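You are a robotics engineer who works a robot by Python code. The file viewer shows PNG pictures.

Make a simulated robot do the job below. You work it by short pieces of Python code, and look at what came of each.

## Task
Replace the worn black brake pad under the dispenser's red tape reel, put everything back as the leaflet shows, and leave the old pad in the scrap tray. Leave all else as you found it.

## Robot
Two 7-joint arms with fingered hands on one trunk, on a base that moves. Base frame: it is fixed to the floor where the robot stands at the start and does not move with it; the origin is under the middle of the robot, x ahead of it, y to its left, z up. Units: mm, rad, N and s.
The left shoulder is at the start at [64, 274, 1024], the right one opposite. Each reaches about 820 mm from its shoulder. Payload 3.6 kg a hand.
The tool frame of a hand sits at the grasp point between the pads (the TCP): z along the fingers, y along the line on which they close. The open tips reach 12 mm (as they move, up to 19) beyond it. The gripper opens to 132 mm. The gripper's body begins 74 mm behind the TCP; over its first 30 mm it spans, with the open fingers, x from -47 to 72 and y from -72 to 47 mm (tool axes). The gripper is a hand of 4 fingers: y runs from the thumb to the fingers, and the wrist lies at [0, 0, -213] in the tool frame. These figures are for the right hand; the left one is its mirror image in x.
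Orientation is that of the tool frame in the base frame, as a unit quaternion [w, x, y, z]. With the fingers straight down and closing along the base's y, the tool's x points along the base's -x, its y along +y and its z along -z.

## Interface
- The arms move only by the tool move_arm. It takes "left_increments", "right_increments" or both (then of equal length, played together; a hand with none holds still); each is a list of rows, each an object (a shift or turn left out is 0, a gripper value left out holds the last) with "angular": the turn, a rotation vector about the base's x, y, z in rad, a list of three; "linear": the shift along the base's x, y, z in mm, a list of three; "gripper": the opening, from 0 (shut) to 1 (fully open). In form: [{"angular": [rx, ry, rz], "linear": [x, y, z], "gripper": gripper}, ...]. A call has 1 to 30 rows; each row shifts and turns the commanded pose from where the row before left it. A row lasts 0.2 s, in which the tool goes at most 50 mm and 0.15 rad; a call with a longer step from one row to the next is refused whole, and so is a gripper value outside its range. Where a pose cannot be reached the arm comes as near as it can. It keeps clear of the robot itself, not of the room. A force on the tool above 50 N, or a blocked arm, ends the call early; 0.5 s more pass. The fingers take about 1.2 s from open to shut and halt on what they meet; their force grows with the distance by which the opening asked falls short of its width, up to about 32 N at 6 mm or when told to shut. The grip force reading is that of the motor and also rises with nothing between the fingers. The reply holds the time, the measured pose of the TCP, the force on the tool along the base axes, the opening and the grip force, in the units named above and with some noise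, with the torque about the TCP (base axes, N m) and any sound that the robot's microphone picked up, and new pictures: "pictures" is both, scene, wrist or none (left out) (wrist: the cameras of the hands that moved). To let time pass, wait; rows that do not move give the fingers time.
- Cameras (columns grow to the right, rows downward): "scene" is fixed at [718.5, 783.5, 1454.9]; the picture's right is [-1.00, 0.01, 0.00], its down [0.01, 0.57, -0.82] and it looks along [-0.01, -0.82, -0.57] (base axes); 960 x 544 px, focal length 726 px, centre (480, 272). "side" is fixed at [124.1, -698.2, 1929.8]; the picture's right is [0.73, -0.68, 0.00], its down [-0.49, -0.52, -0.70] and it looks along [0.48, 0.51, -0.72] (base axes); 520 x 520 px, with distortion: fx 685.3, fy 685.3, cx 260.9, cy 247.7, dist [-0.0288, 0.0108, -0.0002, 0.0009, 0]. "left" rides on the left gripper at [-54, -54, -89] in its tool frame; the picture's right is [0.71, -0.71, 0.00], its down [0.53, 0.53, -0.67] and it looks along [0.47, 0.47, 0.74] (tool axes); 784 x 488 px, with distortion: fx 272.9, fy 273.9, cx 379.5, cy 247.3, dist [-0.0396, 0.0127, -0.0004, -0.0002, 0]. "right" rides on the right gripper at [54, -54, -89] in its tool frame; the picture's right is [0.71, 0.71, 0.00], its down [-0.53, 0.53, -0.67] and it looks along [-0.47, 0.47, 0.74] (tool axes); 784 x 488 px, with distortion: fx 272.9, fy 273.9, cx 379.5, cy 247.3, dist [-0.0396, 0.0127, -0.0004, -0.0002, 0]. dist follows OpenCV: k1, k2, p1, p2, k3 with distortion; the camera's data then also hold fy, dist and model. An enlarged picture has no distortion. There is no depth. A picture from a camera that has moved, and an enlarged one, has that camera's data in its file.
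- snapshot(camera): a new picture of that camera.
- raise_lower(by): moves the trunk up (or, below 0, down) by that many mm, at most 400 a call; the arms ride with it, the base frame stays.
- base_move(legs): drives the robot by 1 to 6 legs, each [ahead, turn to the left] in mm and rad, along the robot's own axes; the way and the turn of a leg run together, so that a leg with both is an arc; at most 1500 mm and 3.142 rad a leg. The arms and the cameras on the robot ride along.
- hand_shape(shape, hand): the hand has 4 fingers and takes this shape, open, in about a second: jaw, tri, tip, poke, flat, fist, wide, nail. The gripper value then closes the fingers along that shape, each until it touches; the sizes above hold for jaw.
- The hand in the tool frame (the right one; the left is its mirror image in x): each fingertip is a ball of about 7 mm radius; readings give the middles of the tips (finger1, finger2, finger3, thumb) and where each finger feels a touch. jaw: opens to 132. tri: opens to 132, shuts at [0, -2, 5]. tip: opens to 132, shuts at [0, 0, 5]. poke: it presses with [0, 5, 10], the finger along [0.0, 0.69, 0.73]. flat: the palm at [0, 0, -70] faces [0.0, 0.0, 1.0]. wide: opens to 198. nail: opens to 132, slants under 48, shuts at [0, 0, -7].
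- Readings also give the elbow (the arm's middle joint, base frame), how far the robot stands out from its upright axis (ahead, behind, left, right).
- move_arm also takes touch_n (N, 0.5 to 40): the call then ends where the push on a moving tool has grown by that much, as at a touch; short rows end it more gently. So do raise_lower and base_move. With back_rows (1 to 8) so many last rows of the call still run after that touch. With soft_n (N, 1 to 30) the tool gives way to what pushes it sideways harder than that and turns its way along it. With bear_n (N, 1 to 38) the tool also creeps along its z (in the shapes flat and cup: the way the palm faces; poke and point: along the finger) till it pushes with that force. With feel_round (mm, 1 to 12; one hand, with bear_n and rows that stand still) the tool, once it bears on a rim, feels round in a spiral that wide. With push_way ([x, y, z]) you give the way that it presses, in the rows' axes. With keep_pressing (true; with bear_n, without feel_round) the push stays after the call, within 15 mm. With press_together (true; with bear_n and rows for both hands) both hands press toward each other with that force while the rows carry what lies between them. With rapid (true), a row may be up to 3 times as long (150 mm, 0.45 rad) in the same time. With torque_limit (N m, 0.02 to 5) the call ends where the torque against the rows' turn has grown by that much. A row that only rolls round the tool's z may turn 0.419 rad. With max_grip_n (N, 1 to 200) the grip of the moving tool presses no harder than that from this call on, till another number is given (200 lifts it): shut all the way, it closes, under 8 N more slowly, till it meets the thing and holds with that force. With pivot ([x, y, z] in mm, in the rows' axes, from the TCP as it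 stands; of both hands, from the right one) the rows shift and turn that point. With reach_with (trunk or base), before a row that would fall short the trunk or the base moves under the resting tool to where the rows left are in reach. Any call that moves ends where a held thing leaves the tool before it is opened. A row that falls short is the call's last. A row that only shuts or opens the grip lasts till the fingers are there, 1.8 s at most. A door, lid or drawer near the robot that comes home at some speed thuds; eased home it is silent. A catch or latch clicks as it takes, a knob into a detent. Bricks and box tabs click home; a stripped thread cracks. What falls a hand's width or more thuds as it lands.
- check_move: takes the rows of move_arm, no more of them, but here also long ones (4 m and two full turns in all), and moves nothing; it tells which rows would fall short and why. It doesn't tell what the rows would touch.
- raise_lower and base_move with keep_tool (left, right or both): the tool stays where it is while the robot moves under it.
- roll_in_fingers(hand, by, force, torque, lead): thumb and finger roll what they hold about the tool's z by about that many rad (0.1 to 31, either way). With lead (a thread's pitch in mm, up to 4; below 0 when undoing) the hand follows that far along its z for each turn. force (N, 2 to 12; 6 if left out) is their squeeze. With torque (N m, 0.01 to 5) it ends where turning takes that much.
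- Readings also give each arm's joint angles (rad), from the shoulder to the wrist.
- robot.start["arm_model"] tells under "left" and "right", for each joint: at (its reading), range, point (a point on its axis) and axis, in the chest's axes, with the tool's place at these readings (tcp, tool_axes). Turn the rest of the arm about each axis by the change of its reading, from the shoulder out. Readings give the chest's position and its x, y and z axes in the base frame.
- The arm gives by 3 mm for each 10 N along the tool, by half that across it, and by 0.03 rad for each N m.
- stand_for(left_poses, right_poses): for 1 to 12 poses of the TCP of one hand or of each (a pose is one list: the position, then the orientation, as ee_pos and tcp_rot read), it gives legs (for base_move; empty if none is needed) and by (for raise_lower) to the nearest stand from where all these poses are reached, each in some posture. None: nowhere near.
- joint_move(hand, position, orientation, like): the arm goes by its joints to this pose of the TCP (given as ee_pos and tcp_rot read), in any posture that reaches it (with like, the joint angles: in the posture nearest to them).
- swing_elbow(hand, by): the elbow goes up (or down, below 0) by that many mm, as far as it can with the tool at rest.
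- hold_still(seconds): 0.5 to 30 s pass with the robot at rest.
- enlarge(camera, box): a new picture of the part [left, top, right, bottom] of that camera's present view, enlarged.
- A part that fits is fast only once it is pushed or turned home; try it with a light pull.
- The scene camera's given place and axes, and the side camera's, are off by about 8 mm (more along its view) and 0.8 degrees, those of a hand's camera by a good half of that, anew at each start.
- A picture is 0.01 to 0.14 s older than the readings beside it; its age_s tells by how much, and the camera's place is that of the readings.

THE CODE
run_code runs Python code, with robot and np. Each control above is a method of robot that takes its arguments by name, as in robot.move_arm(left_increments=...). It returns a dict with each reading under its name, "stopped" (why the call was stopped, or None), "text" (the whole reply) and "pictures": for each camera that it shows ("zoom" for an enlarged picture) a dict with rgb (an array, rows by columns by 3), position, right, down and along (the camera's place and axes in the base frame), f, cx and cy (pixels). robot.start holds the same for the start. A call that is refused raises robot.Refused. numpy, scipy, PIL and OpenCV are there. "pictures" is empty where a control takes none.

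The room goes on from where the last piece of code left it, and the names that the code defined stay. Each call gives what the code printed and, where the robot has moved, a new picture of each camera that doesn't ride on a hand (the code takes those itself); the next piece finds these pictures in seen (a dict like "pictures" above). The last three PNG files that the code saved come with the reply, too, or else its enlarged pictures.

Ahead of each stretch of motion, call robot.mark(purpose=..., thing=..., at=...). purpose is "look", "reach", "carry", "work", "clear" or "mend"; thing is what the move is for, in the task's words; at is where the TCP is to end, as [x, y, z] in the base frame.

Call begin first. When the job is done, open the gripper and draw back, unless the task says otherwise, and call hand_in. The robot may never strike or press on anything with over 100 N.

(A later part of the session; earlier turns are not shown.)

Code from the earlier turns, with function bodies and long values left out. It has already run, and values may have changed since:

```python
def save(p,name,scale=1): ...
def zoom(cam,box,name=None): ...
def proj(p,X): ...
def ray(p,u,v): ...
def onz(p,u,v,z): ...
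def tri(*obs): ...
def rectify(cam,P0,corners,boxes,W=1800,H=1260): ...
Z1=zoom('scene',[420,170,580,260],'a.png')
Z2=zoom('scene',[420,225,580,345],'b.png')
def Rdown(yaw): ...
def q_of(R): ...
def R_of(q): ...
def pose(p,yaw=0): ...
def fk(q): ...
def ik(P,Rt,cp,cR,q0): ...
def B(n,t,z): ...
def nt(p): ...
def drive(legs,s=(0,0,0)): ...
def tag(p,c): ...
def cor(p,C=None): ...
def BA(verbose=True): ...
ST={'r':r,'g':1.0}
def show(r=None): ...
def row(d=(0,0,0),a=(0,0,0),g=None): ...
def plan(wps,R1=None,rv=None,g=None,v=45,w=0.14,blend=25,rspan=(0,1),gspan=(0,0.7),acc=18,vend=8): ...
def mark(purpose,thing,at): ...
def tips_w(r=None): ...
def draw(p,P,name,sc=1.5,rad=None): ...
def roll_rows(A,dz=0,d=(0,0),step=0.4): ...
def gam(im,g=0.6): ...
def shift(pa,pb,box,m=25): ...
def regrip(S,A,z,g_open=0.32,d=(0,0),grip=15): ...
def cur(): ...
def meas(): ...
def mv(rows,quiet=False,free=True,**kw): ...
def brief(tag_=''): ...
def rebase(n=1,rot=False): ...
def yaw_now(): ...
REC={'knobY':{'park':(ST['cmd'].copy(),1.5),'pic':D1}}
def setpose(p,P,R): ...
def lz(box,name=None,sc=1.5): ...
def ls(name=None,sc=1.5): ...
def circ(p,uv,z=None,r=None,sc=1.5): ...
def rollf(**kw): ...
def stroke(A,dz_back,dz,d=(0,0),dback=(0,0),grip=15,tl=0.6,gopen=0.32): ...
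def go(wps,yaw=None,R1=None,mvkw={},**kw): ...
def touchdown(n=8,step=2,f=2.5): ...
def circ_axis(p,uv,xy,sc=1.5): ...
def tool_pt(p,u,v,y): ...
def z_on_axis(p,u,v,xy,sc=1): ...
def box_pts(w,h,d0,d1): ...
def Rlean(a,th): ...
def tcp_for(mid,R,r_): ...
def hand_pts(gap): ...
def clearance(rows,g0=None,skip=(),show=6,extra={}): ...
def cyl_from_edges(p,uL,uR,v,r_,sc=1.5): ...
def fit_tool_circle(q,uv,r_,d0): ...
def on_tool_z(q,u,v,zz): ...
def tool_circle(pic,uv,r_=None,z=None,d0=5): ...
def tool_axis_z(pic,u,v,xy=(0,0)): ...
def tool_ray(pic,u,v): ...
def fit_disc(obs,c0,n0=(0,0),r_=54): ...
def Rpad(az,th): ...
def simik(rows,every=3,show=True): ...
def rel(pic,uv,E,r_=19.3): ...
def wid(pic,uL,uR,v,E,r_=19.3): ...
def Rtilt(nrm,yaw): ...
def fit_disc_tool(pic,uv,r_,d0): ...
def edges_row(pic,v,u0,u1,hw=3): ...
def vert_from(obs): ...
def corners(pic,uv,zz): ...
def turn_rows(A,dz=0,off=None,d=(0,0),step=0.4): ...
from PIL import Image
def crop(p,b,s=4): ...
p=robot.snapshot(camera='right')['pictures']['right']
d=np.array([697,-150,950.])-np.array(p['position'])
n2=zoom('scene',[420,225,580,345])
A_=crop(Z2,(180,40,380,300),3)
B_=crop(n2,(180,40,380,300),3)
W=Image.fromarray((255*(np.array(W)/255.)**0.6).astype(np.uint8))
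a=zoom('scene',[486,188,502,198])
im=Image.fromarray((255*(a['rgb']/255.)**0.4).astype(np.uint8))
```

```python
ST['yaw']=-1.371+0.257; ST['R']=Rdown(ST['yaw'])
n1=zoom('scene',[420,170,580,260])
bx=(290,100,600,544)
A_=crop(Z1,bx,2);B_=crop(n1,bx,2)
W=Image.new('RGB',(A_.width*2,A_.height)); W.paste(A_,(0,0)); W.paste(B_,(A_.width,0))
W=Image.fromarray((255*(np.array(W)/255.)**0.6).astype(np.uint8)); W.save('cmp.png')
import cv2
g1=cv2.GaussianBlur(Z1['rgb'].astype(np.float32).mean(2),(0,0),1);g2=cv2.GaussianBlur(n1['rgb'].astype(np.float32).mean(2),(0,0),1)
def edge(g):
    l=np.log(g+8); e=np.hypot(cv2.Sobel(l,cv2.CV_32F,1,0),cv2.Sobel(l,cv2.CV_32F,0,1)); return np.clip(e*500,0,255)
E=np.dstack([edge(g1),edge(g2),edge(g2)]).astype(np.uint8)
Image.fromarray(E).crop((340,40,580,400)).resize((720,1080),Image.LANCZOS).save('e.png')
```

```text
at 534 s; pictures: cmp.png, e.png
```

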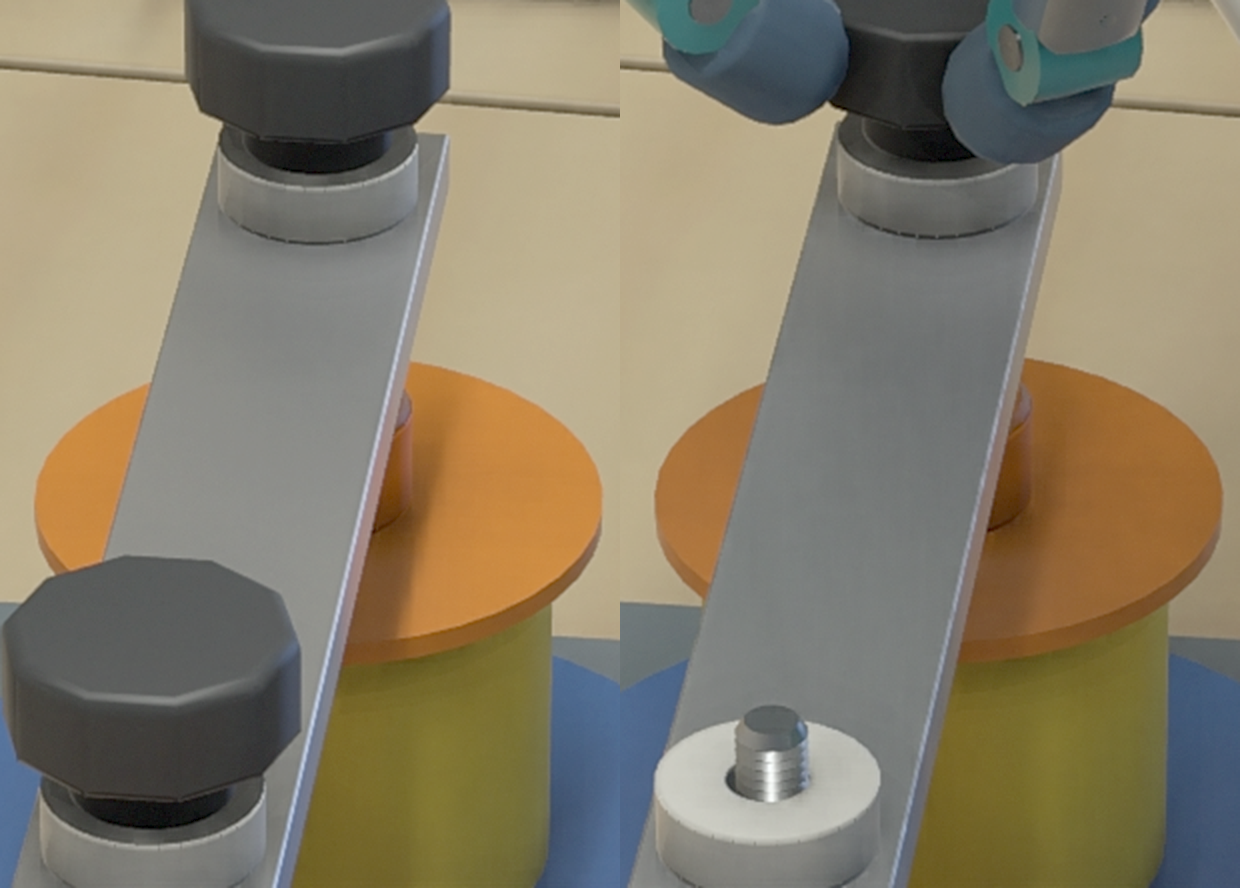

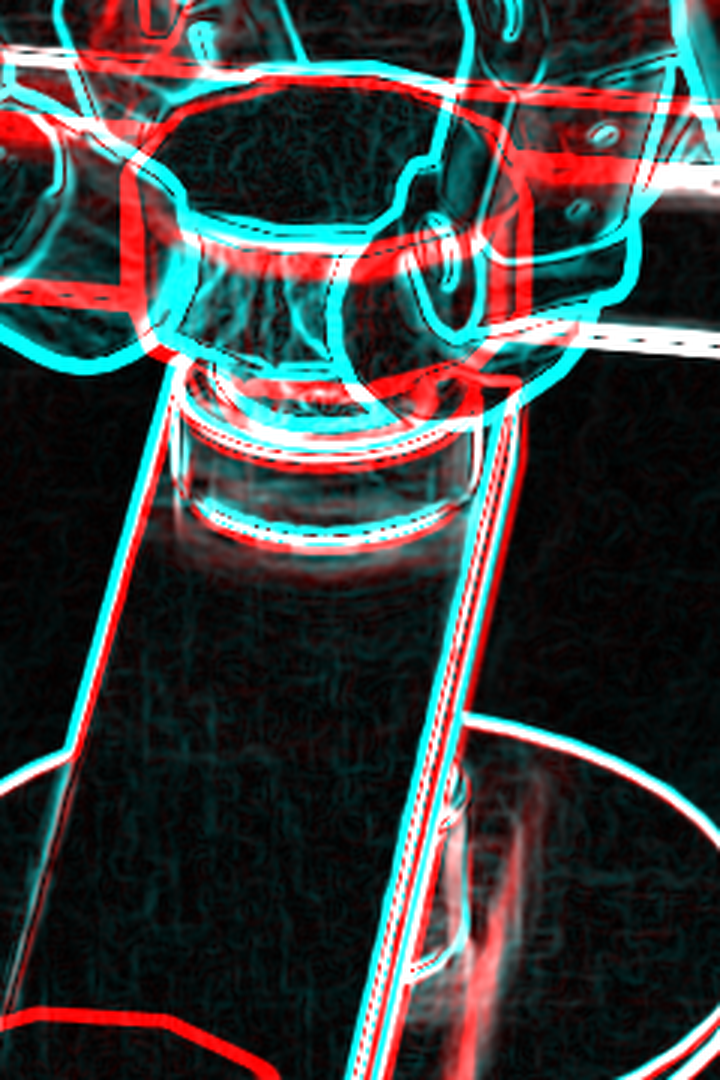

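```python
for e in ST['log']:
    if e[0]<135:
        print(e[0], np.round(e[1],1), np.round(e[2],1), round(float(e[3][2]),2), (e[4] or '')[:60])
print(type(REC), (list(REC.keys()) if isinstance(REC,dict) else len(REC)))
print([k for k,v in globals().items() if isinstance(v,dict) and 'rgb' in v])
```

```text
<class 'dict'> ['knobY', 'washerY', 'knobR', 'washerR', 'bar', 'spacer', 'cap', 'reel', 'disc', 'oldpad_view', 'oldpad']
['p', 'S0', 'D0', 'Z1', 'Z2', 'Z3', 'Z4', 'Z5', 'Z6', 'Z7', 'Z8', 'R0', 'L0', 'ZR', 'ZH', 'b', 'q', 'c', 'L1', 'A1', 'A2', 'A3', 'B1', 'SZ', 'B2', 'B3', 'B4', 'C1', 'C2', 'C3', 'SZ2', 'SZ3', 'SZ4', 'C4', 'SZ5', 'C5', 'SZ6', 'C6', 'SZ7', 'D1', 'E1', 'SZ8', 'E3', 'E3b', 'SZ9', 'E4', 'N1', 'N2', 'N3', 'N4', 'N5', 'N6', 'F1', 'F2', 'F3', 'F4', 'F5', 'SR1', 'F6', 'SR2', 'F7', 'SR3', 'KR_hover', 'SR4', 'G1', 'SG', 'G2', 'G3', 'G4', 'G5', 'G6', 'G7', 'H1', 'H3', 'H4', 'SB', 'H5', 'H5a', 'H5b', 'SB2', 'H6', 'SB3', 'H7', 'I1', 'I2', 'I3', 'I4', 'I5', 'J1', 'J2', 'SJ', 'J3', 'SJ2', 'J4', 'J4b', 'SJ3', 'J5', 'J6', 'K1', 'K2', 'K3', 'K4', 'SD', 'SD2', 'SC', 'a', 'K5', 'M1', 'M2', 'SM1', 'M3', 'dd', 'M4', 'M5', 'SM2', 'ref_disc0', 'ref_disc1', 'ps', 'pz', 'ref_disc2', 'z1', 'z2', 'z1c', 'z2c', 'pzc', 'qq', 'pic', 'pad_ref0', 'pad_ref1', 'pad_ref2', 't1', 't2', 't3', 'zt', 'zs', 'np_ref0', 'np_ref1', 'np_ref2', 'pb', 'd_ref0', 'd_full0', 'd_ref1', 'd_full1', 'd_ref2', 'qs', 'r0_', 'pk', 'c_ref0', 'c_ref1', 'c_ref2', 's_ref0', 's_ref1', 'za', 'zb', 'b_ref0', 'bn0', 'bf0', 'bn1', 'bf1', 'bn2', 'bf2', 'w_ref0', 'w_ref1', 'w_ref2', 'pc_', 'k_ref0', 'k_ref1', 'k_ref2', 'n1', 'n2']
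at 534 s; pictures: none, as the robot has not moved
```

```python
print(REC['knobY'], REC['knobR'])
print(ST['log'][0][0], len(ST['log']))
names=['A1','A2','A3','B1','SZ','B2','B3','B4','C1','C2','C3','SZ2','SZ3','SZ4','C4','SZ5','N1','N2','N3','N4','N5','N6','F1','F2','F3','F4','F5','SR1','F6','SR2','F7','SR3','KR_hover','SR4','k_ref0','k_ref1']
W=Image.new('RGB',(6*260,6*170))
from PIL import ImageDraw
for i,n in enumerate(names):
    im=Image.fromarray(globals()[n]['rgb']); im.thumbnail((260,170)); 
    ImageDraw.Draw(im).text((3,3),n,fill=(255,255,0))
    W.paste(im,((i%6)*260,(i//6)*170))
W.save('m.png')
```

```text
{'park': (array([ 814.7311091 , -266.10753441,  836.        ]), 1.5), 'pic': {'position': array([ 872.41564726, -216.06261403,  925.        ]), 'right': array([ 6.55316714e-01, -7.55354224e-01, -8.65956056e-17]), 'down': array([-0.56273136, -0.48820442,  0.66707561]), 'along': array([-0.50387838, -0.43714579, -0.74499002]), 'f': 828.5, 'cx': 390.4, 'cy': 358.4, 'age_s': 0.044, 'rgb': array([[[107,  91,  68],
        [107,  91,  68],
        [107,  90,  68],
        ...,
        [141, 120,  89],
        [143, 122,  90],
        [143, 122,  89]],

       [[109,  92,  68],
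        [108,  91,  68],
        [109,  91,  69],
        ...,
        [140, 119,  88],
        [140, 119,  88],
        [141, 121,  88]],

       [[108,  90,  67],
        [108,  91,  67],
        [110,  92,  69],
        ...,
        [138, 118,  87],
        [141, 120,  89],
        [141, 120,  88]],

       ...,

       [[ 45,  51,  50],
        [ 46,  51,  49],
        [ 46,  51,  50],
        ...,
        [ 68,  62,  52],
        [ 69,  63,  53],
        [ 68,  61,  51]],

       [[ 46,  51,  50],
        [ 45,  50,  49],
        [ 47,  52,  51],
        ...,
        [ 66,  61,  50],
        [ 67,  61,  51],
        [ 69,  62,  52]],

       [[ 46,  51,  51],
        [ 46,  51,  50],
        [ 47,  52,  51],
        ...,
        [ 66,  61,  50],
        [ 68,  62,  51],
        [ 67,  62,  50]]], shape=(488, 784, 3), dtype=uint8), 'cam': 'left', 'raw_position': array([ 872.8, -218.7,  925. ]), 'tcp': array([ 814.7311091 , -266.10753441,  836.        ]), 'R': Rotation.from_matrix(array([[-7.07372017e-02, -9.97494987e-01,  8.66280876e-18],
                            [-9.97494987e-01,  7.07372017e-02,  1.22157904e-16],
                            [-1.22464680e-16,  0.00000000e+00, -1.00000000e+00]]))}} {'park': (array([845.99590841, 141.18046237, 834.7       ]), 2.9545926535897933), 'pic': {'position': array([802.97617566, 204.27934087, 923.69906812]), 'right': array([ 8.26239052e-01,  5.63319650e-01, -2.86441706e-06]), 'down': array([ 0.41966451, -0.61553205,  0.6670847 ]), 'along': array([ 0.37578015, -0.55117263, -0.74498188]), 'f': 1108.5, 'cx': 389.8, 'cy': 233.0, 'age_s': 0.048, 'rgb': array([[[131, 108,  75],
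        [130, 107,  74],
        [128, 106,  73],
        ...,
        [ 60,  45,  31],
        [ 58,  43,  28],
        [ 61,  45,  30]],

       [[136, 114,  81],
        [129, 107,  73],
        [129, 107,  74],
        ...,
        [ 58,  44,  29],
        [ 58,  43,  28],
        [ 61,  45,  31]],

       [[135, 112,  79],
        [132, 110,  77],
        [132, 110,  77],
        ...,
        [ 58,  43,  28],
        [ 58,  42,  27],
        [ 60,  44,  30]],

       ...,

       [[152, 127,  88],
        [152, 126,  88],
        [151, 125,  88],
        ...,
        [ 45,  52,  49],
        [ 45,  53,  49],
        [ 45,  53,  49]],

       [[152, 127,  88],
        [151, 125,  87],
        [152, 126,  89],
        ...,
        [ 45,  52,  49],
        [ 45,  53,  48],
        [ 47,  55,  50]],

       [[153, 127,  90],
        [152, 126,  89],
        [151, 126,  88],
        ...,
        [ 45,  51,  48],
        [ 44,  51,  47],
        [ 45,  53,  48]]], shape=(488, 784, 3), dtype=uint8), 'cam': 'left', 'raw_position': array([803.3, 203.4, 923.5]), 'tcp': array([845.99590841, 141.18046237, 834.7       ]), 'R': Rotation.from_matrix(array([[ 9.82566381e-01, -1.85912092e-01,  4.50720875e-06],
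                            [-1.85912092e-01, -9.82566381e-01, -1.16957556e-05],
                            [ 6.60301418e-06,  1.06539116e-05, -1.00000000e+00]]))}, 'xy': array([847.11, 139.78, 840.61,  16.  ])}
244.1 145
at 534 s; pictures: m.png
```

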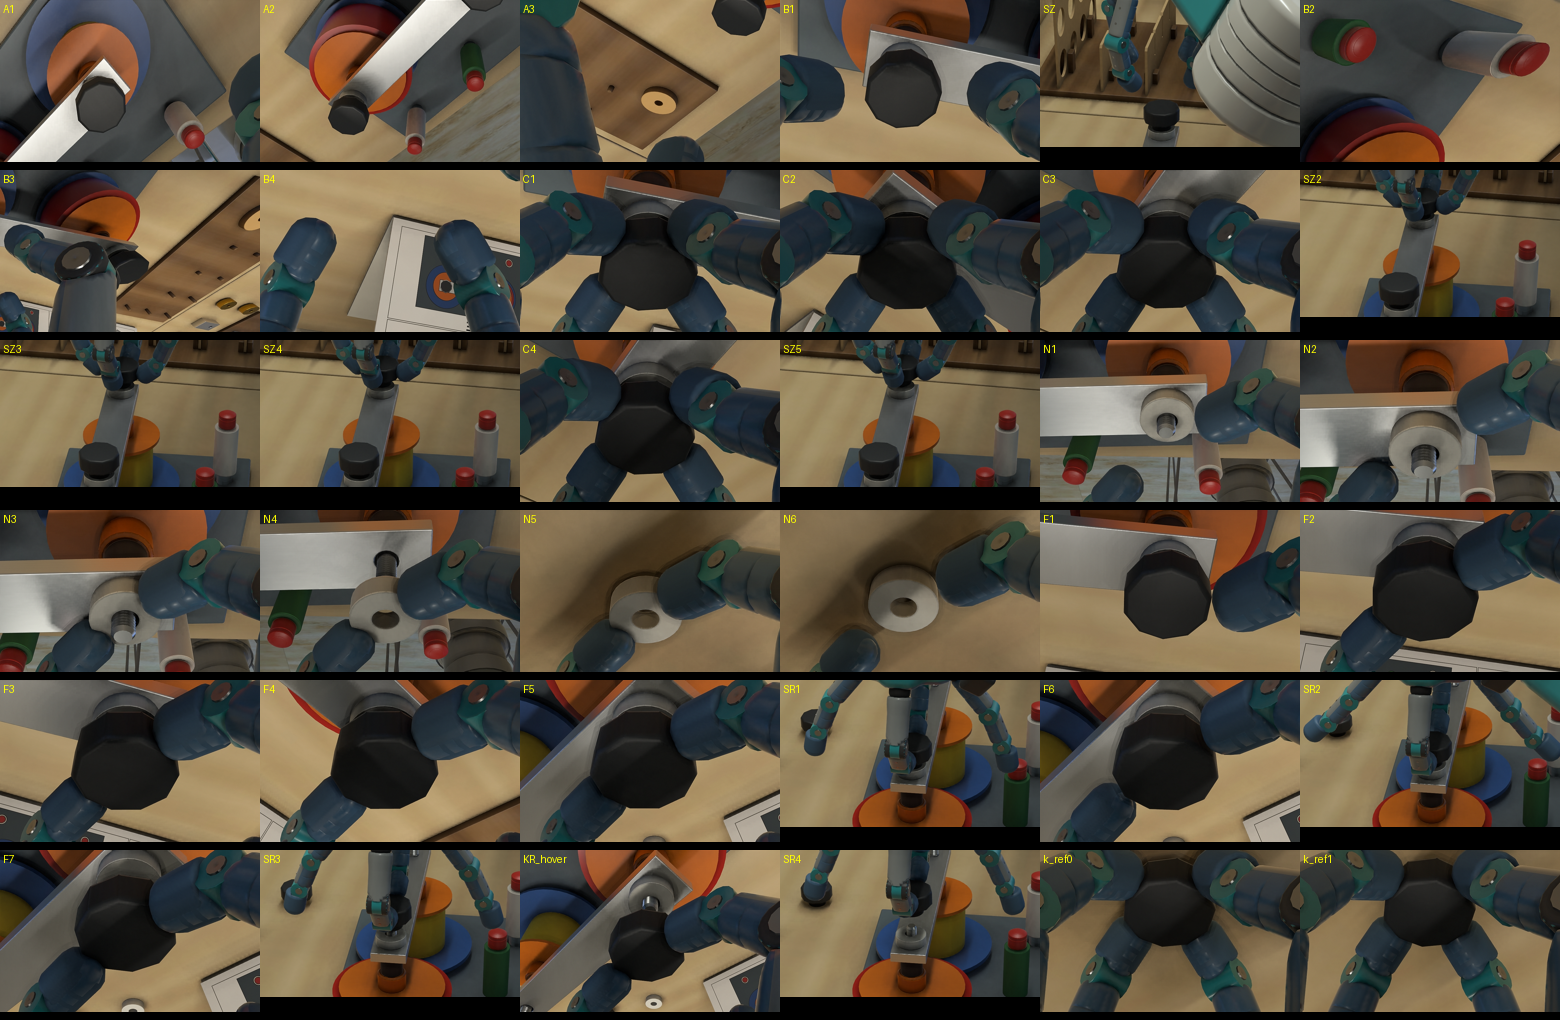

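```python
names=['Z1','SZ2','SZ3','SZ4','SZ5','SZ6','SZ7','n1']
W=Image.new('RGB',(4*400,2*480))
for i,n in enumerate(names):
    p=globals()[n]
    print(n,p['f'],p['cx'],p['cy'],p['rgb'].shape)
    # map to native scene px
    s=p['f']/726.
    def u(x): return (x-480)*s+p['cx']
    def v(y): return (y-272)*s+p['cy']
    im=Image.fromarray((255*(p['rgb']/255.)**0.55).astype(np.uint8)).transform((400,480),Image.EXTENT,(u(480),v(172),u(510),v(208)),Image.BICUBIC)
    d=ImageDraw.Draw(im); d.text((3,3),n,fill=(255,255,0))
    for y in range(0,480,40): d.line((0,y,12,y),fill=(255,0,0))
    W.paste(im,((i%4)*400,(i//4)*480))
W.save('m.png')
```

```text
Z1 4354.8 360.0 614.0 (544, 960, 3)
SZ2 4354.8 360.0 614.0 (544, 960, 3)
SZ3 4354.8 360.0 614.0 (544, 960, 3)
SZ4 4354.8 360.0 614.0 (544, 960, 3)
SZ5 4354.8 360.0 614.0 (544, 960, 3)
SZ6 4354.8 360.0 614.0 (544, 960, 3)
SZ7 4354.8 360.0 734.0 (544, 960, 3)
n1 4354.8 360.0 614.0 (544, 960, 3)
at 534 s; pictures: m.png
```

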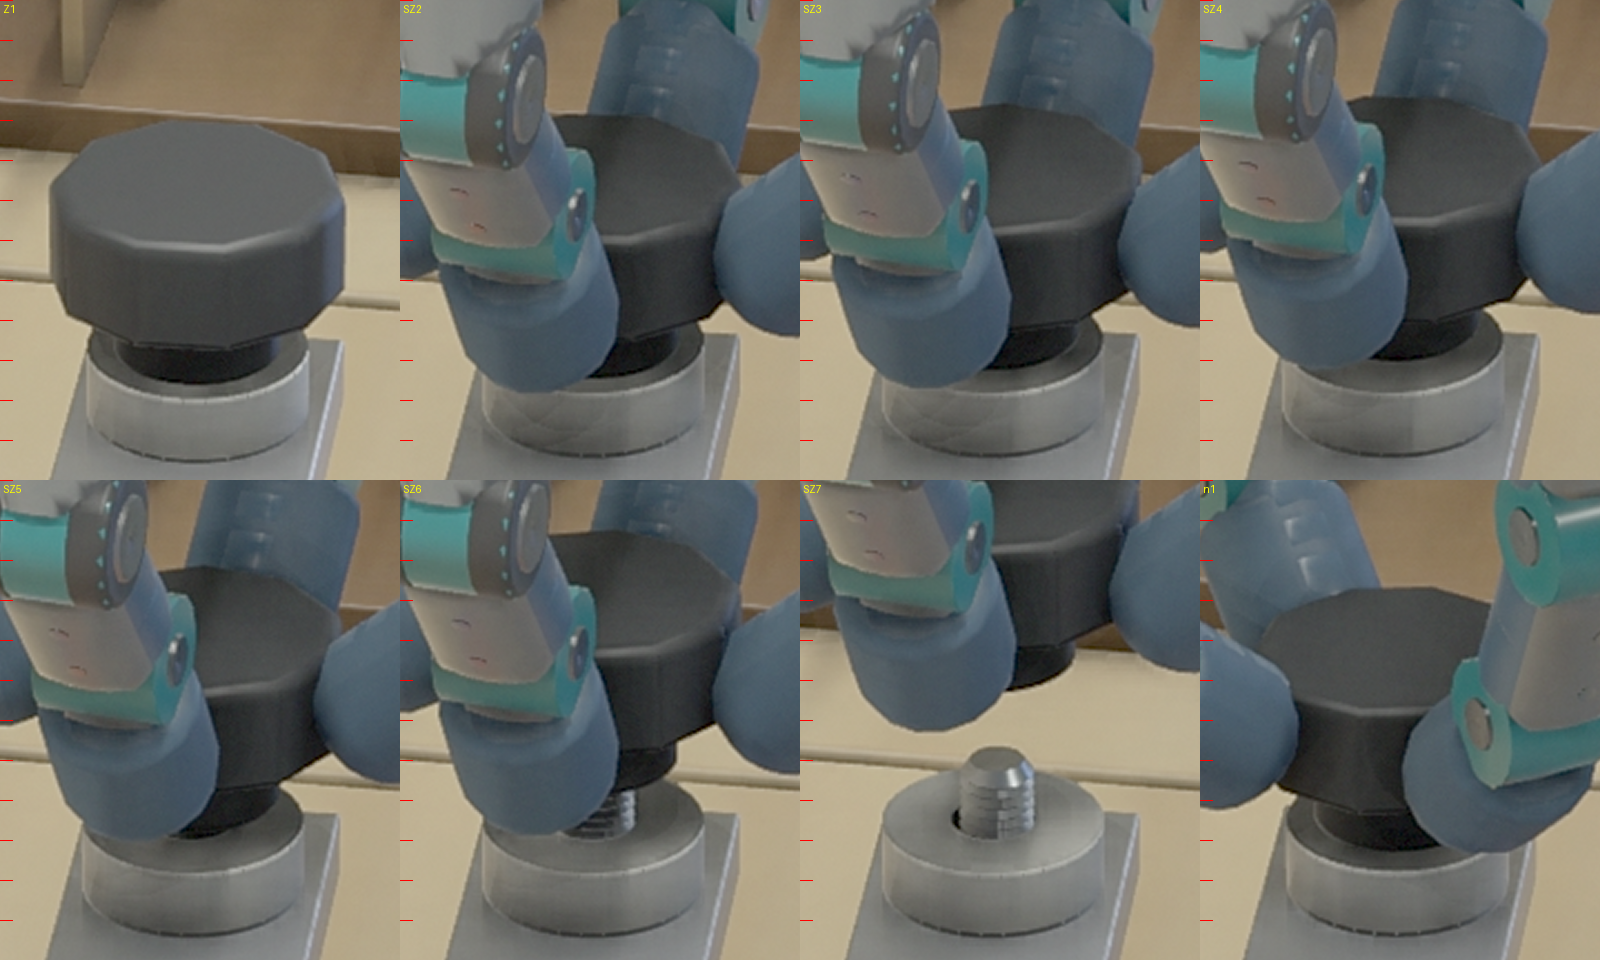

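```python
ST['cmd']=meas()[0].copy()
mark('clear','black knob on the yellow-side spindle',(698,-150,998))
mv([row(g=0.34)],quiet=True)
brief('open')
mark('reach','second black knob',(847.1,139.8,840))
c0=ST['cmd'].copy()
go([(c0[0],c0[1],1000),(800,50,992),(847.1,139.8,905),(847.1,139.8,872)],yaw=1.6,rspan=(0.06,0.93))
brief('above knob')
kr0=lz([300,130,460,290],'c.png',1)
n1=zoom('scene',[420,170,580,260])
bx=(370,50,530,250)
A_=crop(Z1,bx);B_=crop(n1,bx)
W=Image.new('RGB',(A_.width*2,A_.height)); W.paste(A_,(0,0)); W.paste(B_,(A_.width,0))
W=Image.fromarray((255*(np.array(W)/255.)**0.55).astype(np.uint8)); W.save('cmp.png')
```

```text
open t=534.6 cmd=[ 698.4 -149.9  968.2] err=[-0.8  0.  -0.3] rerr=[ 0.001  0.002 -0.015] yaw=-1.11 F=[0.2, 0.6, 0.0] mF=[-0.14, 0.18, 1.48] Tz=0.02 gap=45.4 grip=0.1 q7=-1.292 off=(0.3,-0.3)
 t=539.6 cmd=[847.1 139.8 872. ] err=[0.5 0.1 0.1] rerr=[ 0.003  0.006 -0.018] yaw=1.60 F=[0.1, -0.1, 0.1] mF=None Tz=0.0 gap=45.8 grip=0.0 q7=0.442 off=(0.3,-0.3)
above knob t=539.6 cmd=[847.1 139.8 872. ] err=[0.5 0.1 0.1] rerr=[ 0.003  0.006 -0.018] yaw=1.60 F=[0.1, -0.1, 0.1] mF=None Tz=0.0 gap=45.8 grip=0.0 q7=0.442 off=(0.3,-0.3)
at 540 s; pictures: scene, side, c.png, cmp.png
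```

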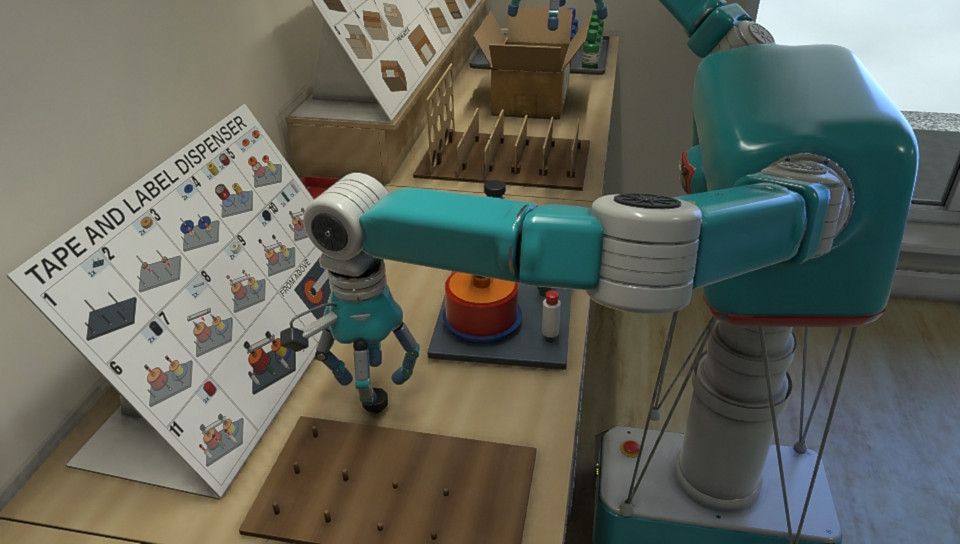

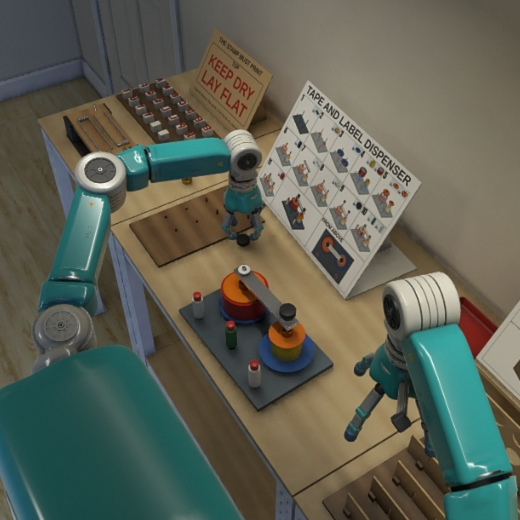

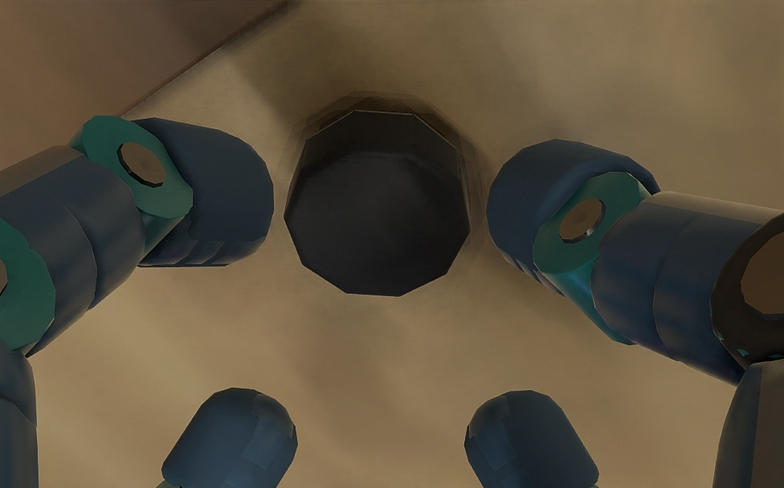

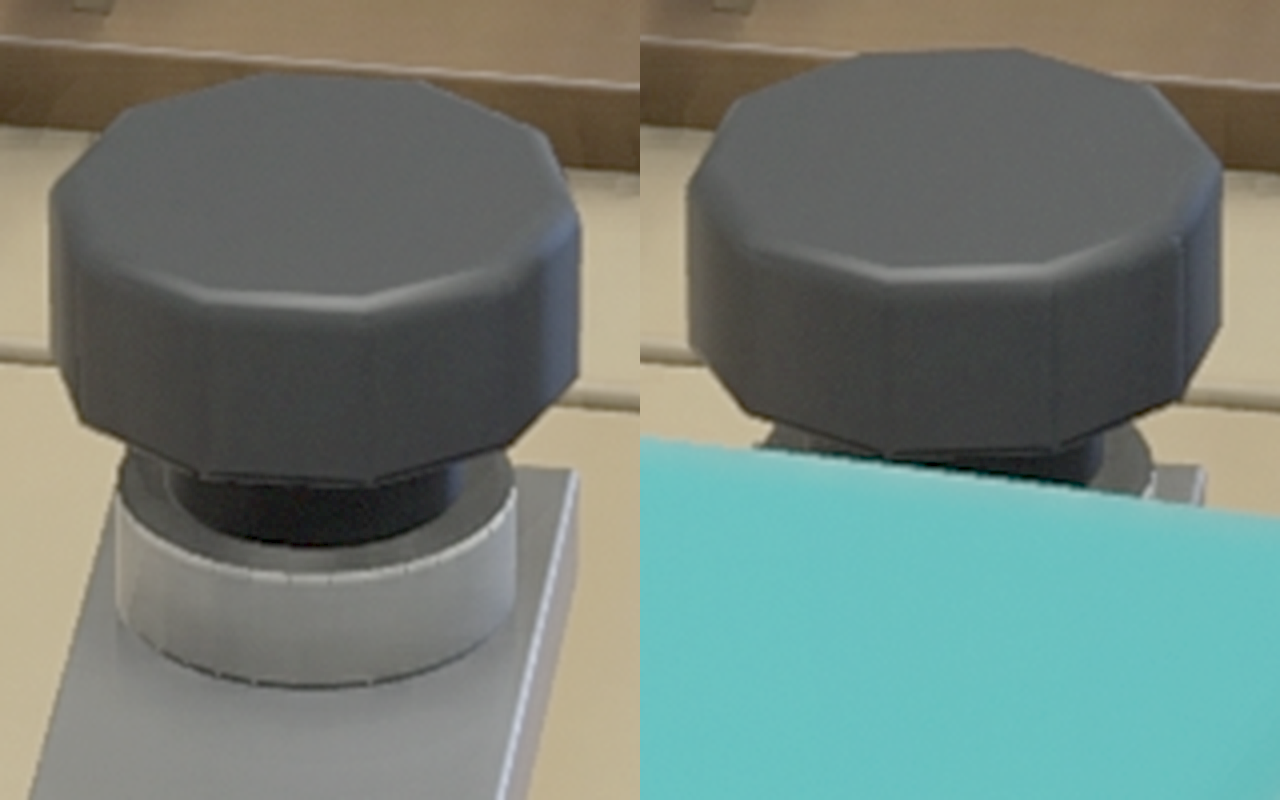

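```python
uv=[(284,217),(299,266),(343,294),(399,296),(448,273),(470,229)]
print(tool_circle(kr0,uv,r_=15.75))
print(tool_circle(kr0,uv,z=30.1))
print(corners(kr0,uv,30.1))
im=Image.fromarray((255*(kr0['rgb']/255.)**0.5).astype(np.uint8)).crop((260,80,500,320)).resize((960,960),Image.LANCZOS); im.save('c.png')
print(ST['r']['left_fingertips'])
```

```text
(array([-43.05, -45.05, -88.61,  -0.  ]), np.float64(0.0))
(array([-1.68,  0.62,  0.  , 15.77]), np.float64(0.32))
[[-13.7418093   10.44308614]
 [ -5.36457527  16.27043173]
 [  4.28308101  15.28788829]
 [ 11.69055265   8.38655928]
 [ 14.08553953  -1.38060771]
 [  9.87747689 -10.20021852]]
[[-28.5, 0.0, 5.0], [1.0, 28.6, 5.2], [29.2, 0.5, 4.9], [0.0, -29.3, 4.7]]
at 540 s; pictures: c.png
```

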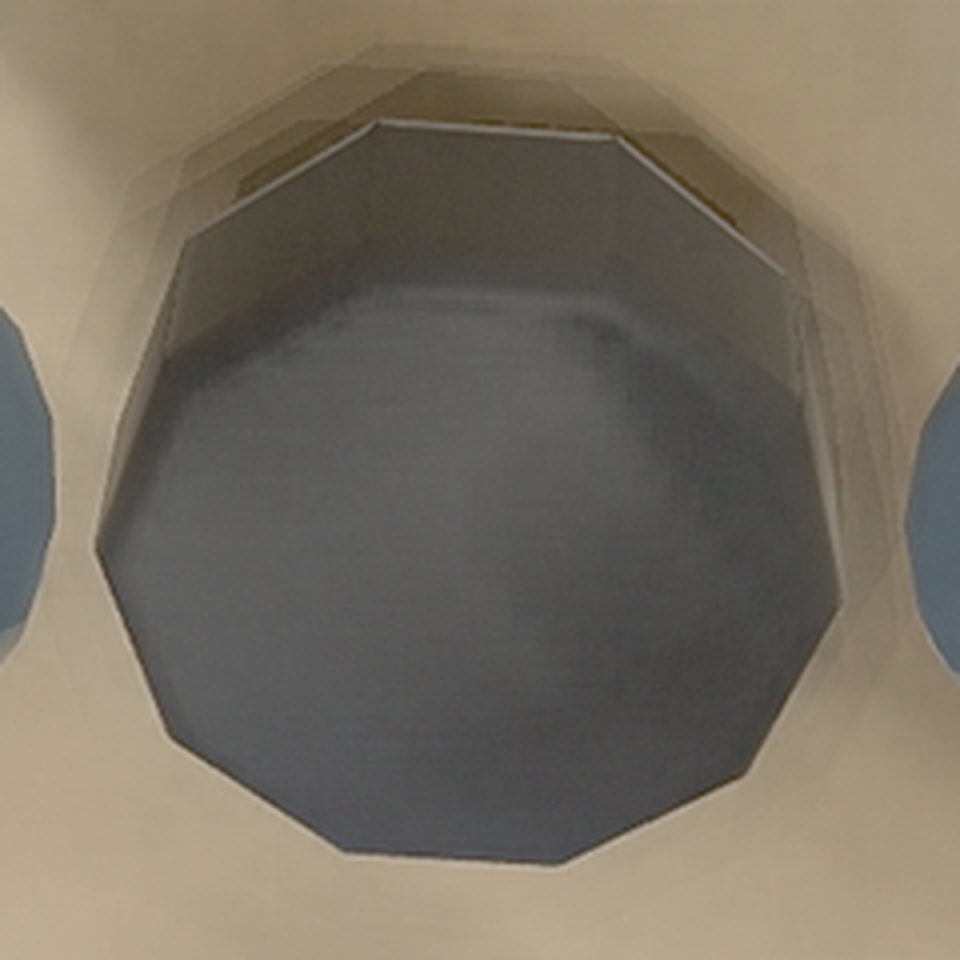

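```python
d=ST['R'].apply([-1.68,0.62,0])
tgt=ST['cmd']+d; tgt[2]=840.3
mark('reach','second black knob',tgt)
go([tuple(tgt)],v=20)
mv([row(g=0)],quiet=True,max_grip_n=14)
brief('shut')
if ST['r']['left_grip_force']<10:
    mv([row(),row()],quiet=True); brief('shut2')
print(ST['r']['left_fingertips'])
kr1=lz([320,150,440,290],'c.png',1)
```

```text
t=540.7 cmd=[846.4 141.5 840.3] err=[-0.  -0.4  0.2] rerr=[ 0.001  0.007 -0.018] yaw=1.60 F=[0.3, -0.5, 0.0] mF=None Tz=-0.02 gap=45.8 grip=0.0 q7=0.447 off=(0.3,-0.3)
shut t=542.0 cmd=[846.4 141.5 840.3] err=[ 0.2 -0.5  0.1] rerr=[ 0.001  0.007 -0.018] yaw=1.60 F=[-1.1, -0.4, -0.5] mF=[-0.04, 0.1, 0.28] Tz=0.01 gap=26.7 grip=14.6 q7=0.447 off=(-0.2,-0.2)
[[-19.8, 0.6, 5.7], [0.5, 19.6, 5.2], [19.5, 0.0, 4.7], [-0.5, -20.0, 5.0]]
at 542 s; pictures: scene, side, c.png
```

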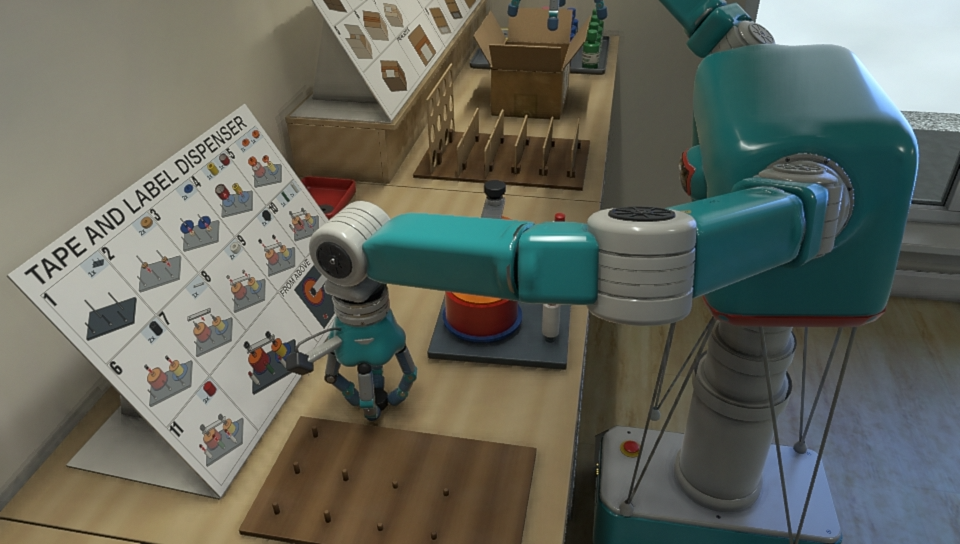

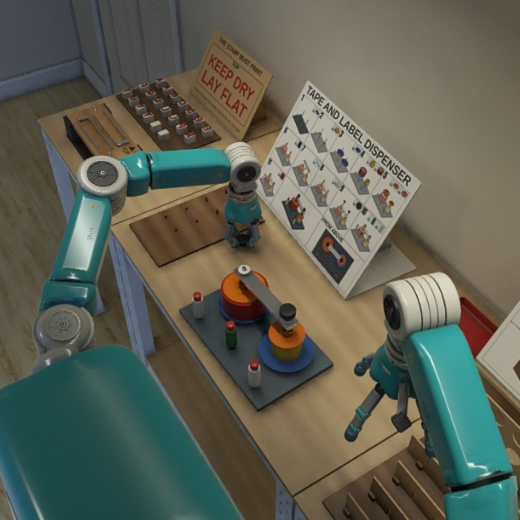

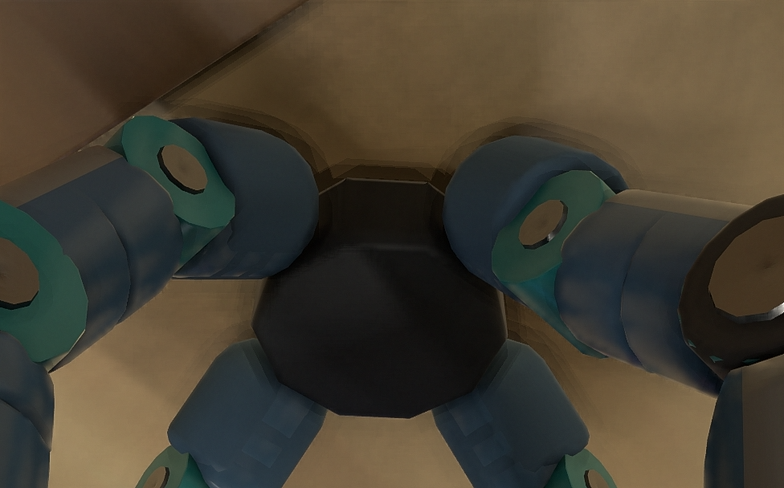

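```python
mark('carry','second black knob',(717.5,-7.2,973))
c0=ST['cmd'].copy()
go([(c0[0],c0[1],875),(800,90,975),(725,2,1000),(717.5,-7.2,984)],yaw=2.95,rspan=(0.1,0.9))
mv([row(),row()],quiet=True); brief('hover')
ka=zoom('scene',[455,215,510,275],'a.png')
kb=zoom('side',[222,245,268,291],'b.png')
kc=lz([320,150,440,290],'c.png',1)
```

```text
t=544.9 cmd=[717.5  -7.2 984. ] err=[-0.5  0.8  0.1] rerr=[-0.002  0.004 -0.015] yaw=2.95 F=[0.5, 0.9, 0.2] mF=None Tz=-0.02 gap=26.3 grip=13.7 q7=2.389 off=(-0.1,0.3)
hover t=545.4 cmd=[717.5  -7.2 984. ] err=[-0.5  0.5  0.1] rerr=[ 0.001  0.006 -0.017] yaw=2.95 F=[0.2, 0.2, 0.1] mF=[0.11, -0.06, 0.09] Tz=-0.03 gap=26.3 grip=14.3 q7=2.388 off=(-0.1,0.3)
at 545 s; pictures: scene, side, a.png, b.png, c.png
```

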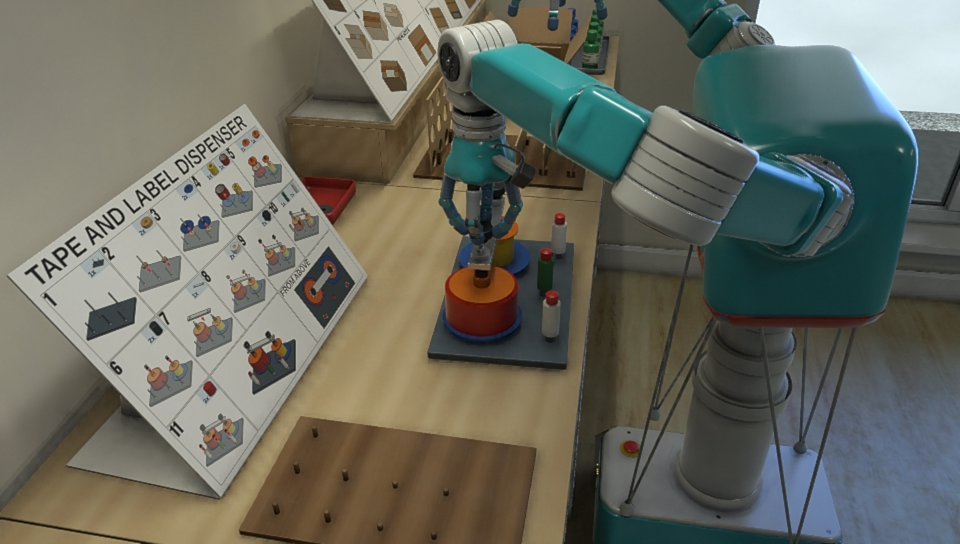

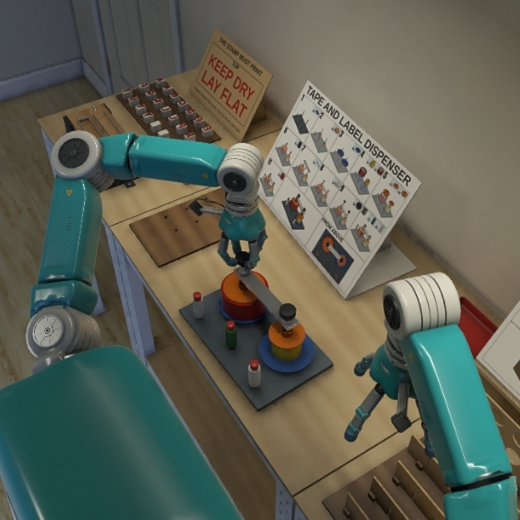

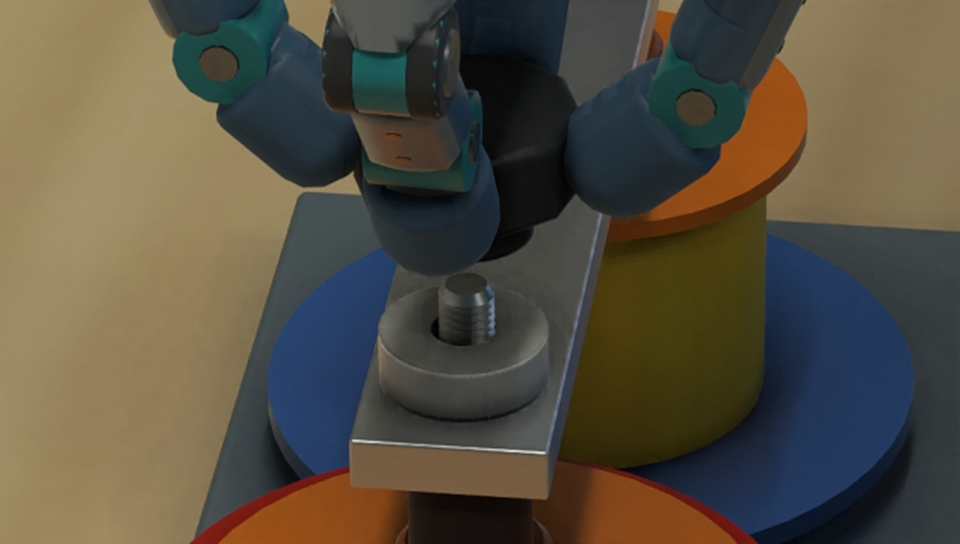

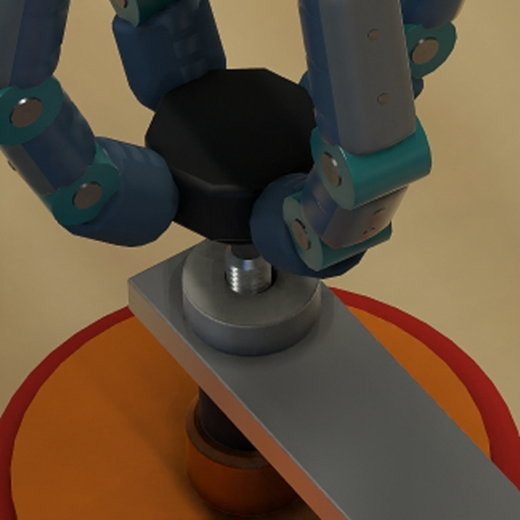

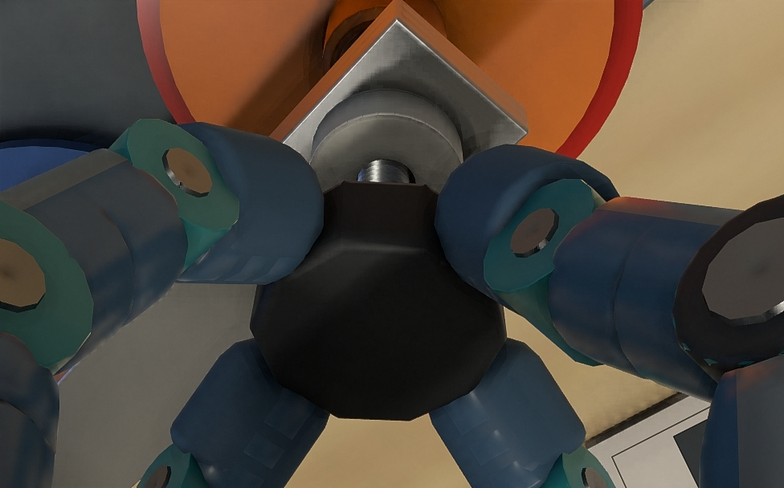

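```python
def gm(p,box,s,name,g=0.45):
    im=Image.fromarray((255*(p['rgb']/255.)**g).astype(np.uint8)).crop(box); im=im.resize((im.width*s,im.height*s),Image.LANCZOS); im.save(name); return im
gm(ka,(330,40,610,360),3,'a.png'); gm(kb,(120,50,360,330),4,'b.png'); gm(kc,(230,140,530,440),3,'c.png')
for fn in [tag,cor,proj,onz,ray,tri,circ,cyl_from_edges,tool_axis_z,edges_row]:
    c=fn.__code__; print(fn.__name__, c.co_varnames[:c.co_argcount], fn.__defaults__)
```

```text
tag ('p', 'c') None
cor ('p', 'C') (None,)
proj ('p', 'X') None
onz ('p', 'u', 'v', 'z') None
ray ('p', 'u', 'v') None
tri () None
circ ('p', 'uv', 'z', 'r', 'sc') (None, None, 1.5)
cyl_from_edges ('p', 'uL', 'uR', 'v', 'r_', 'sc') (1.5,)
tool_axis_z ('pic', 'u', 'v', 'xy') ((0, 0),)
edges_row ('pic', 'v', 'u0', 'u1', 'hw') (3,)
at 545 s; pictures: a.png, b.png, c.png
```

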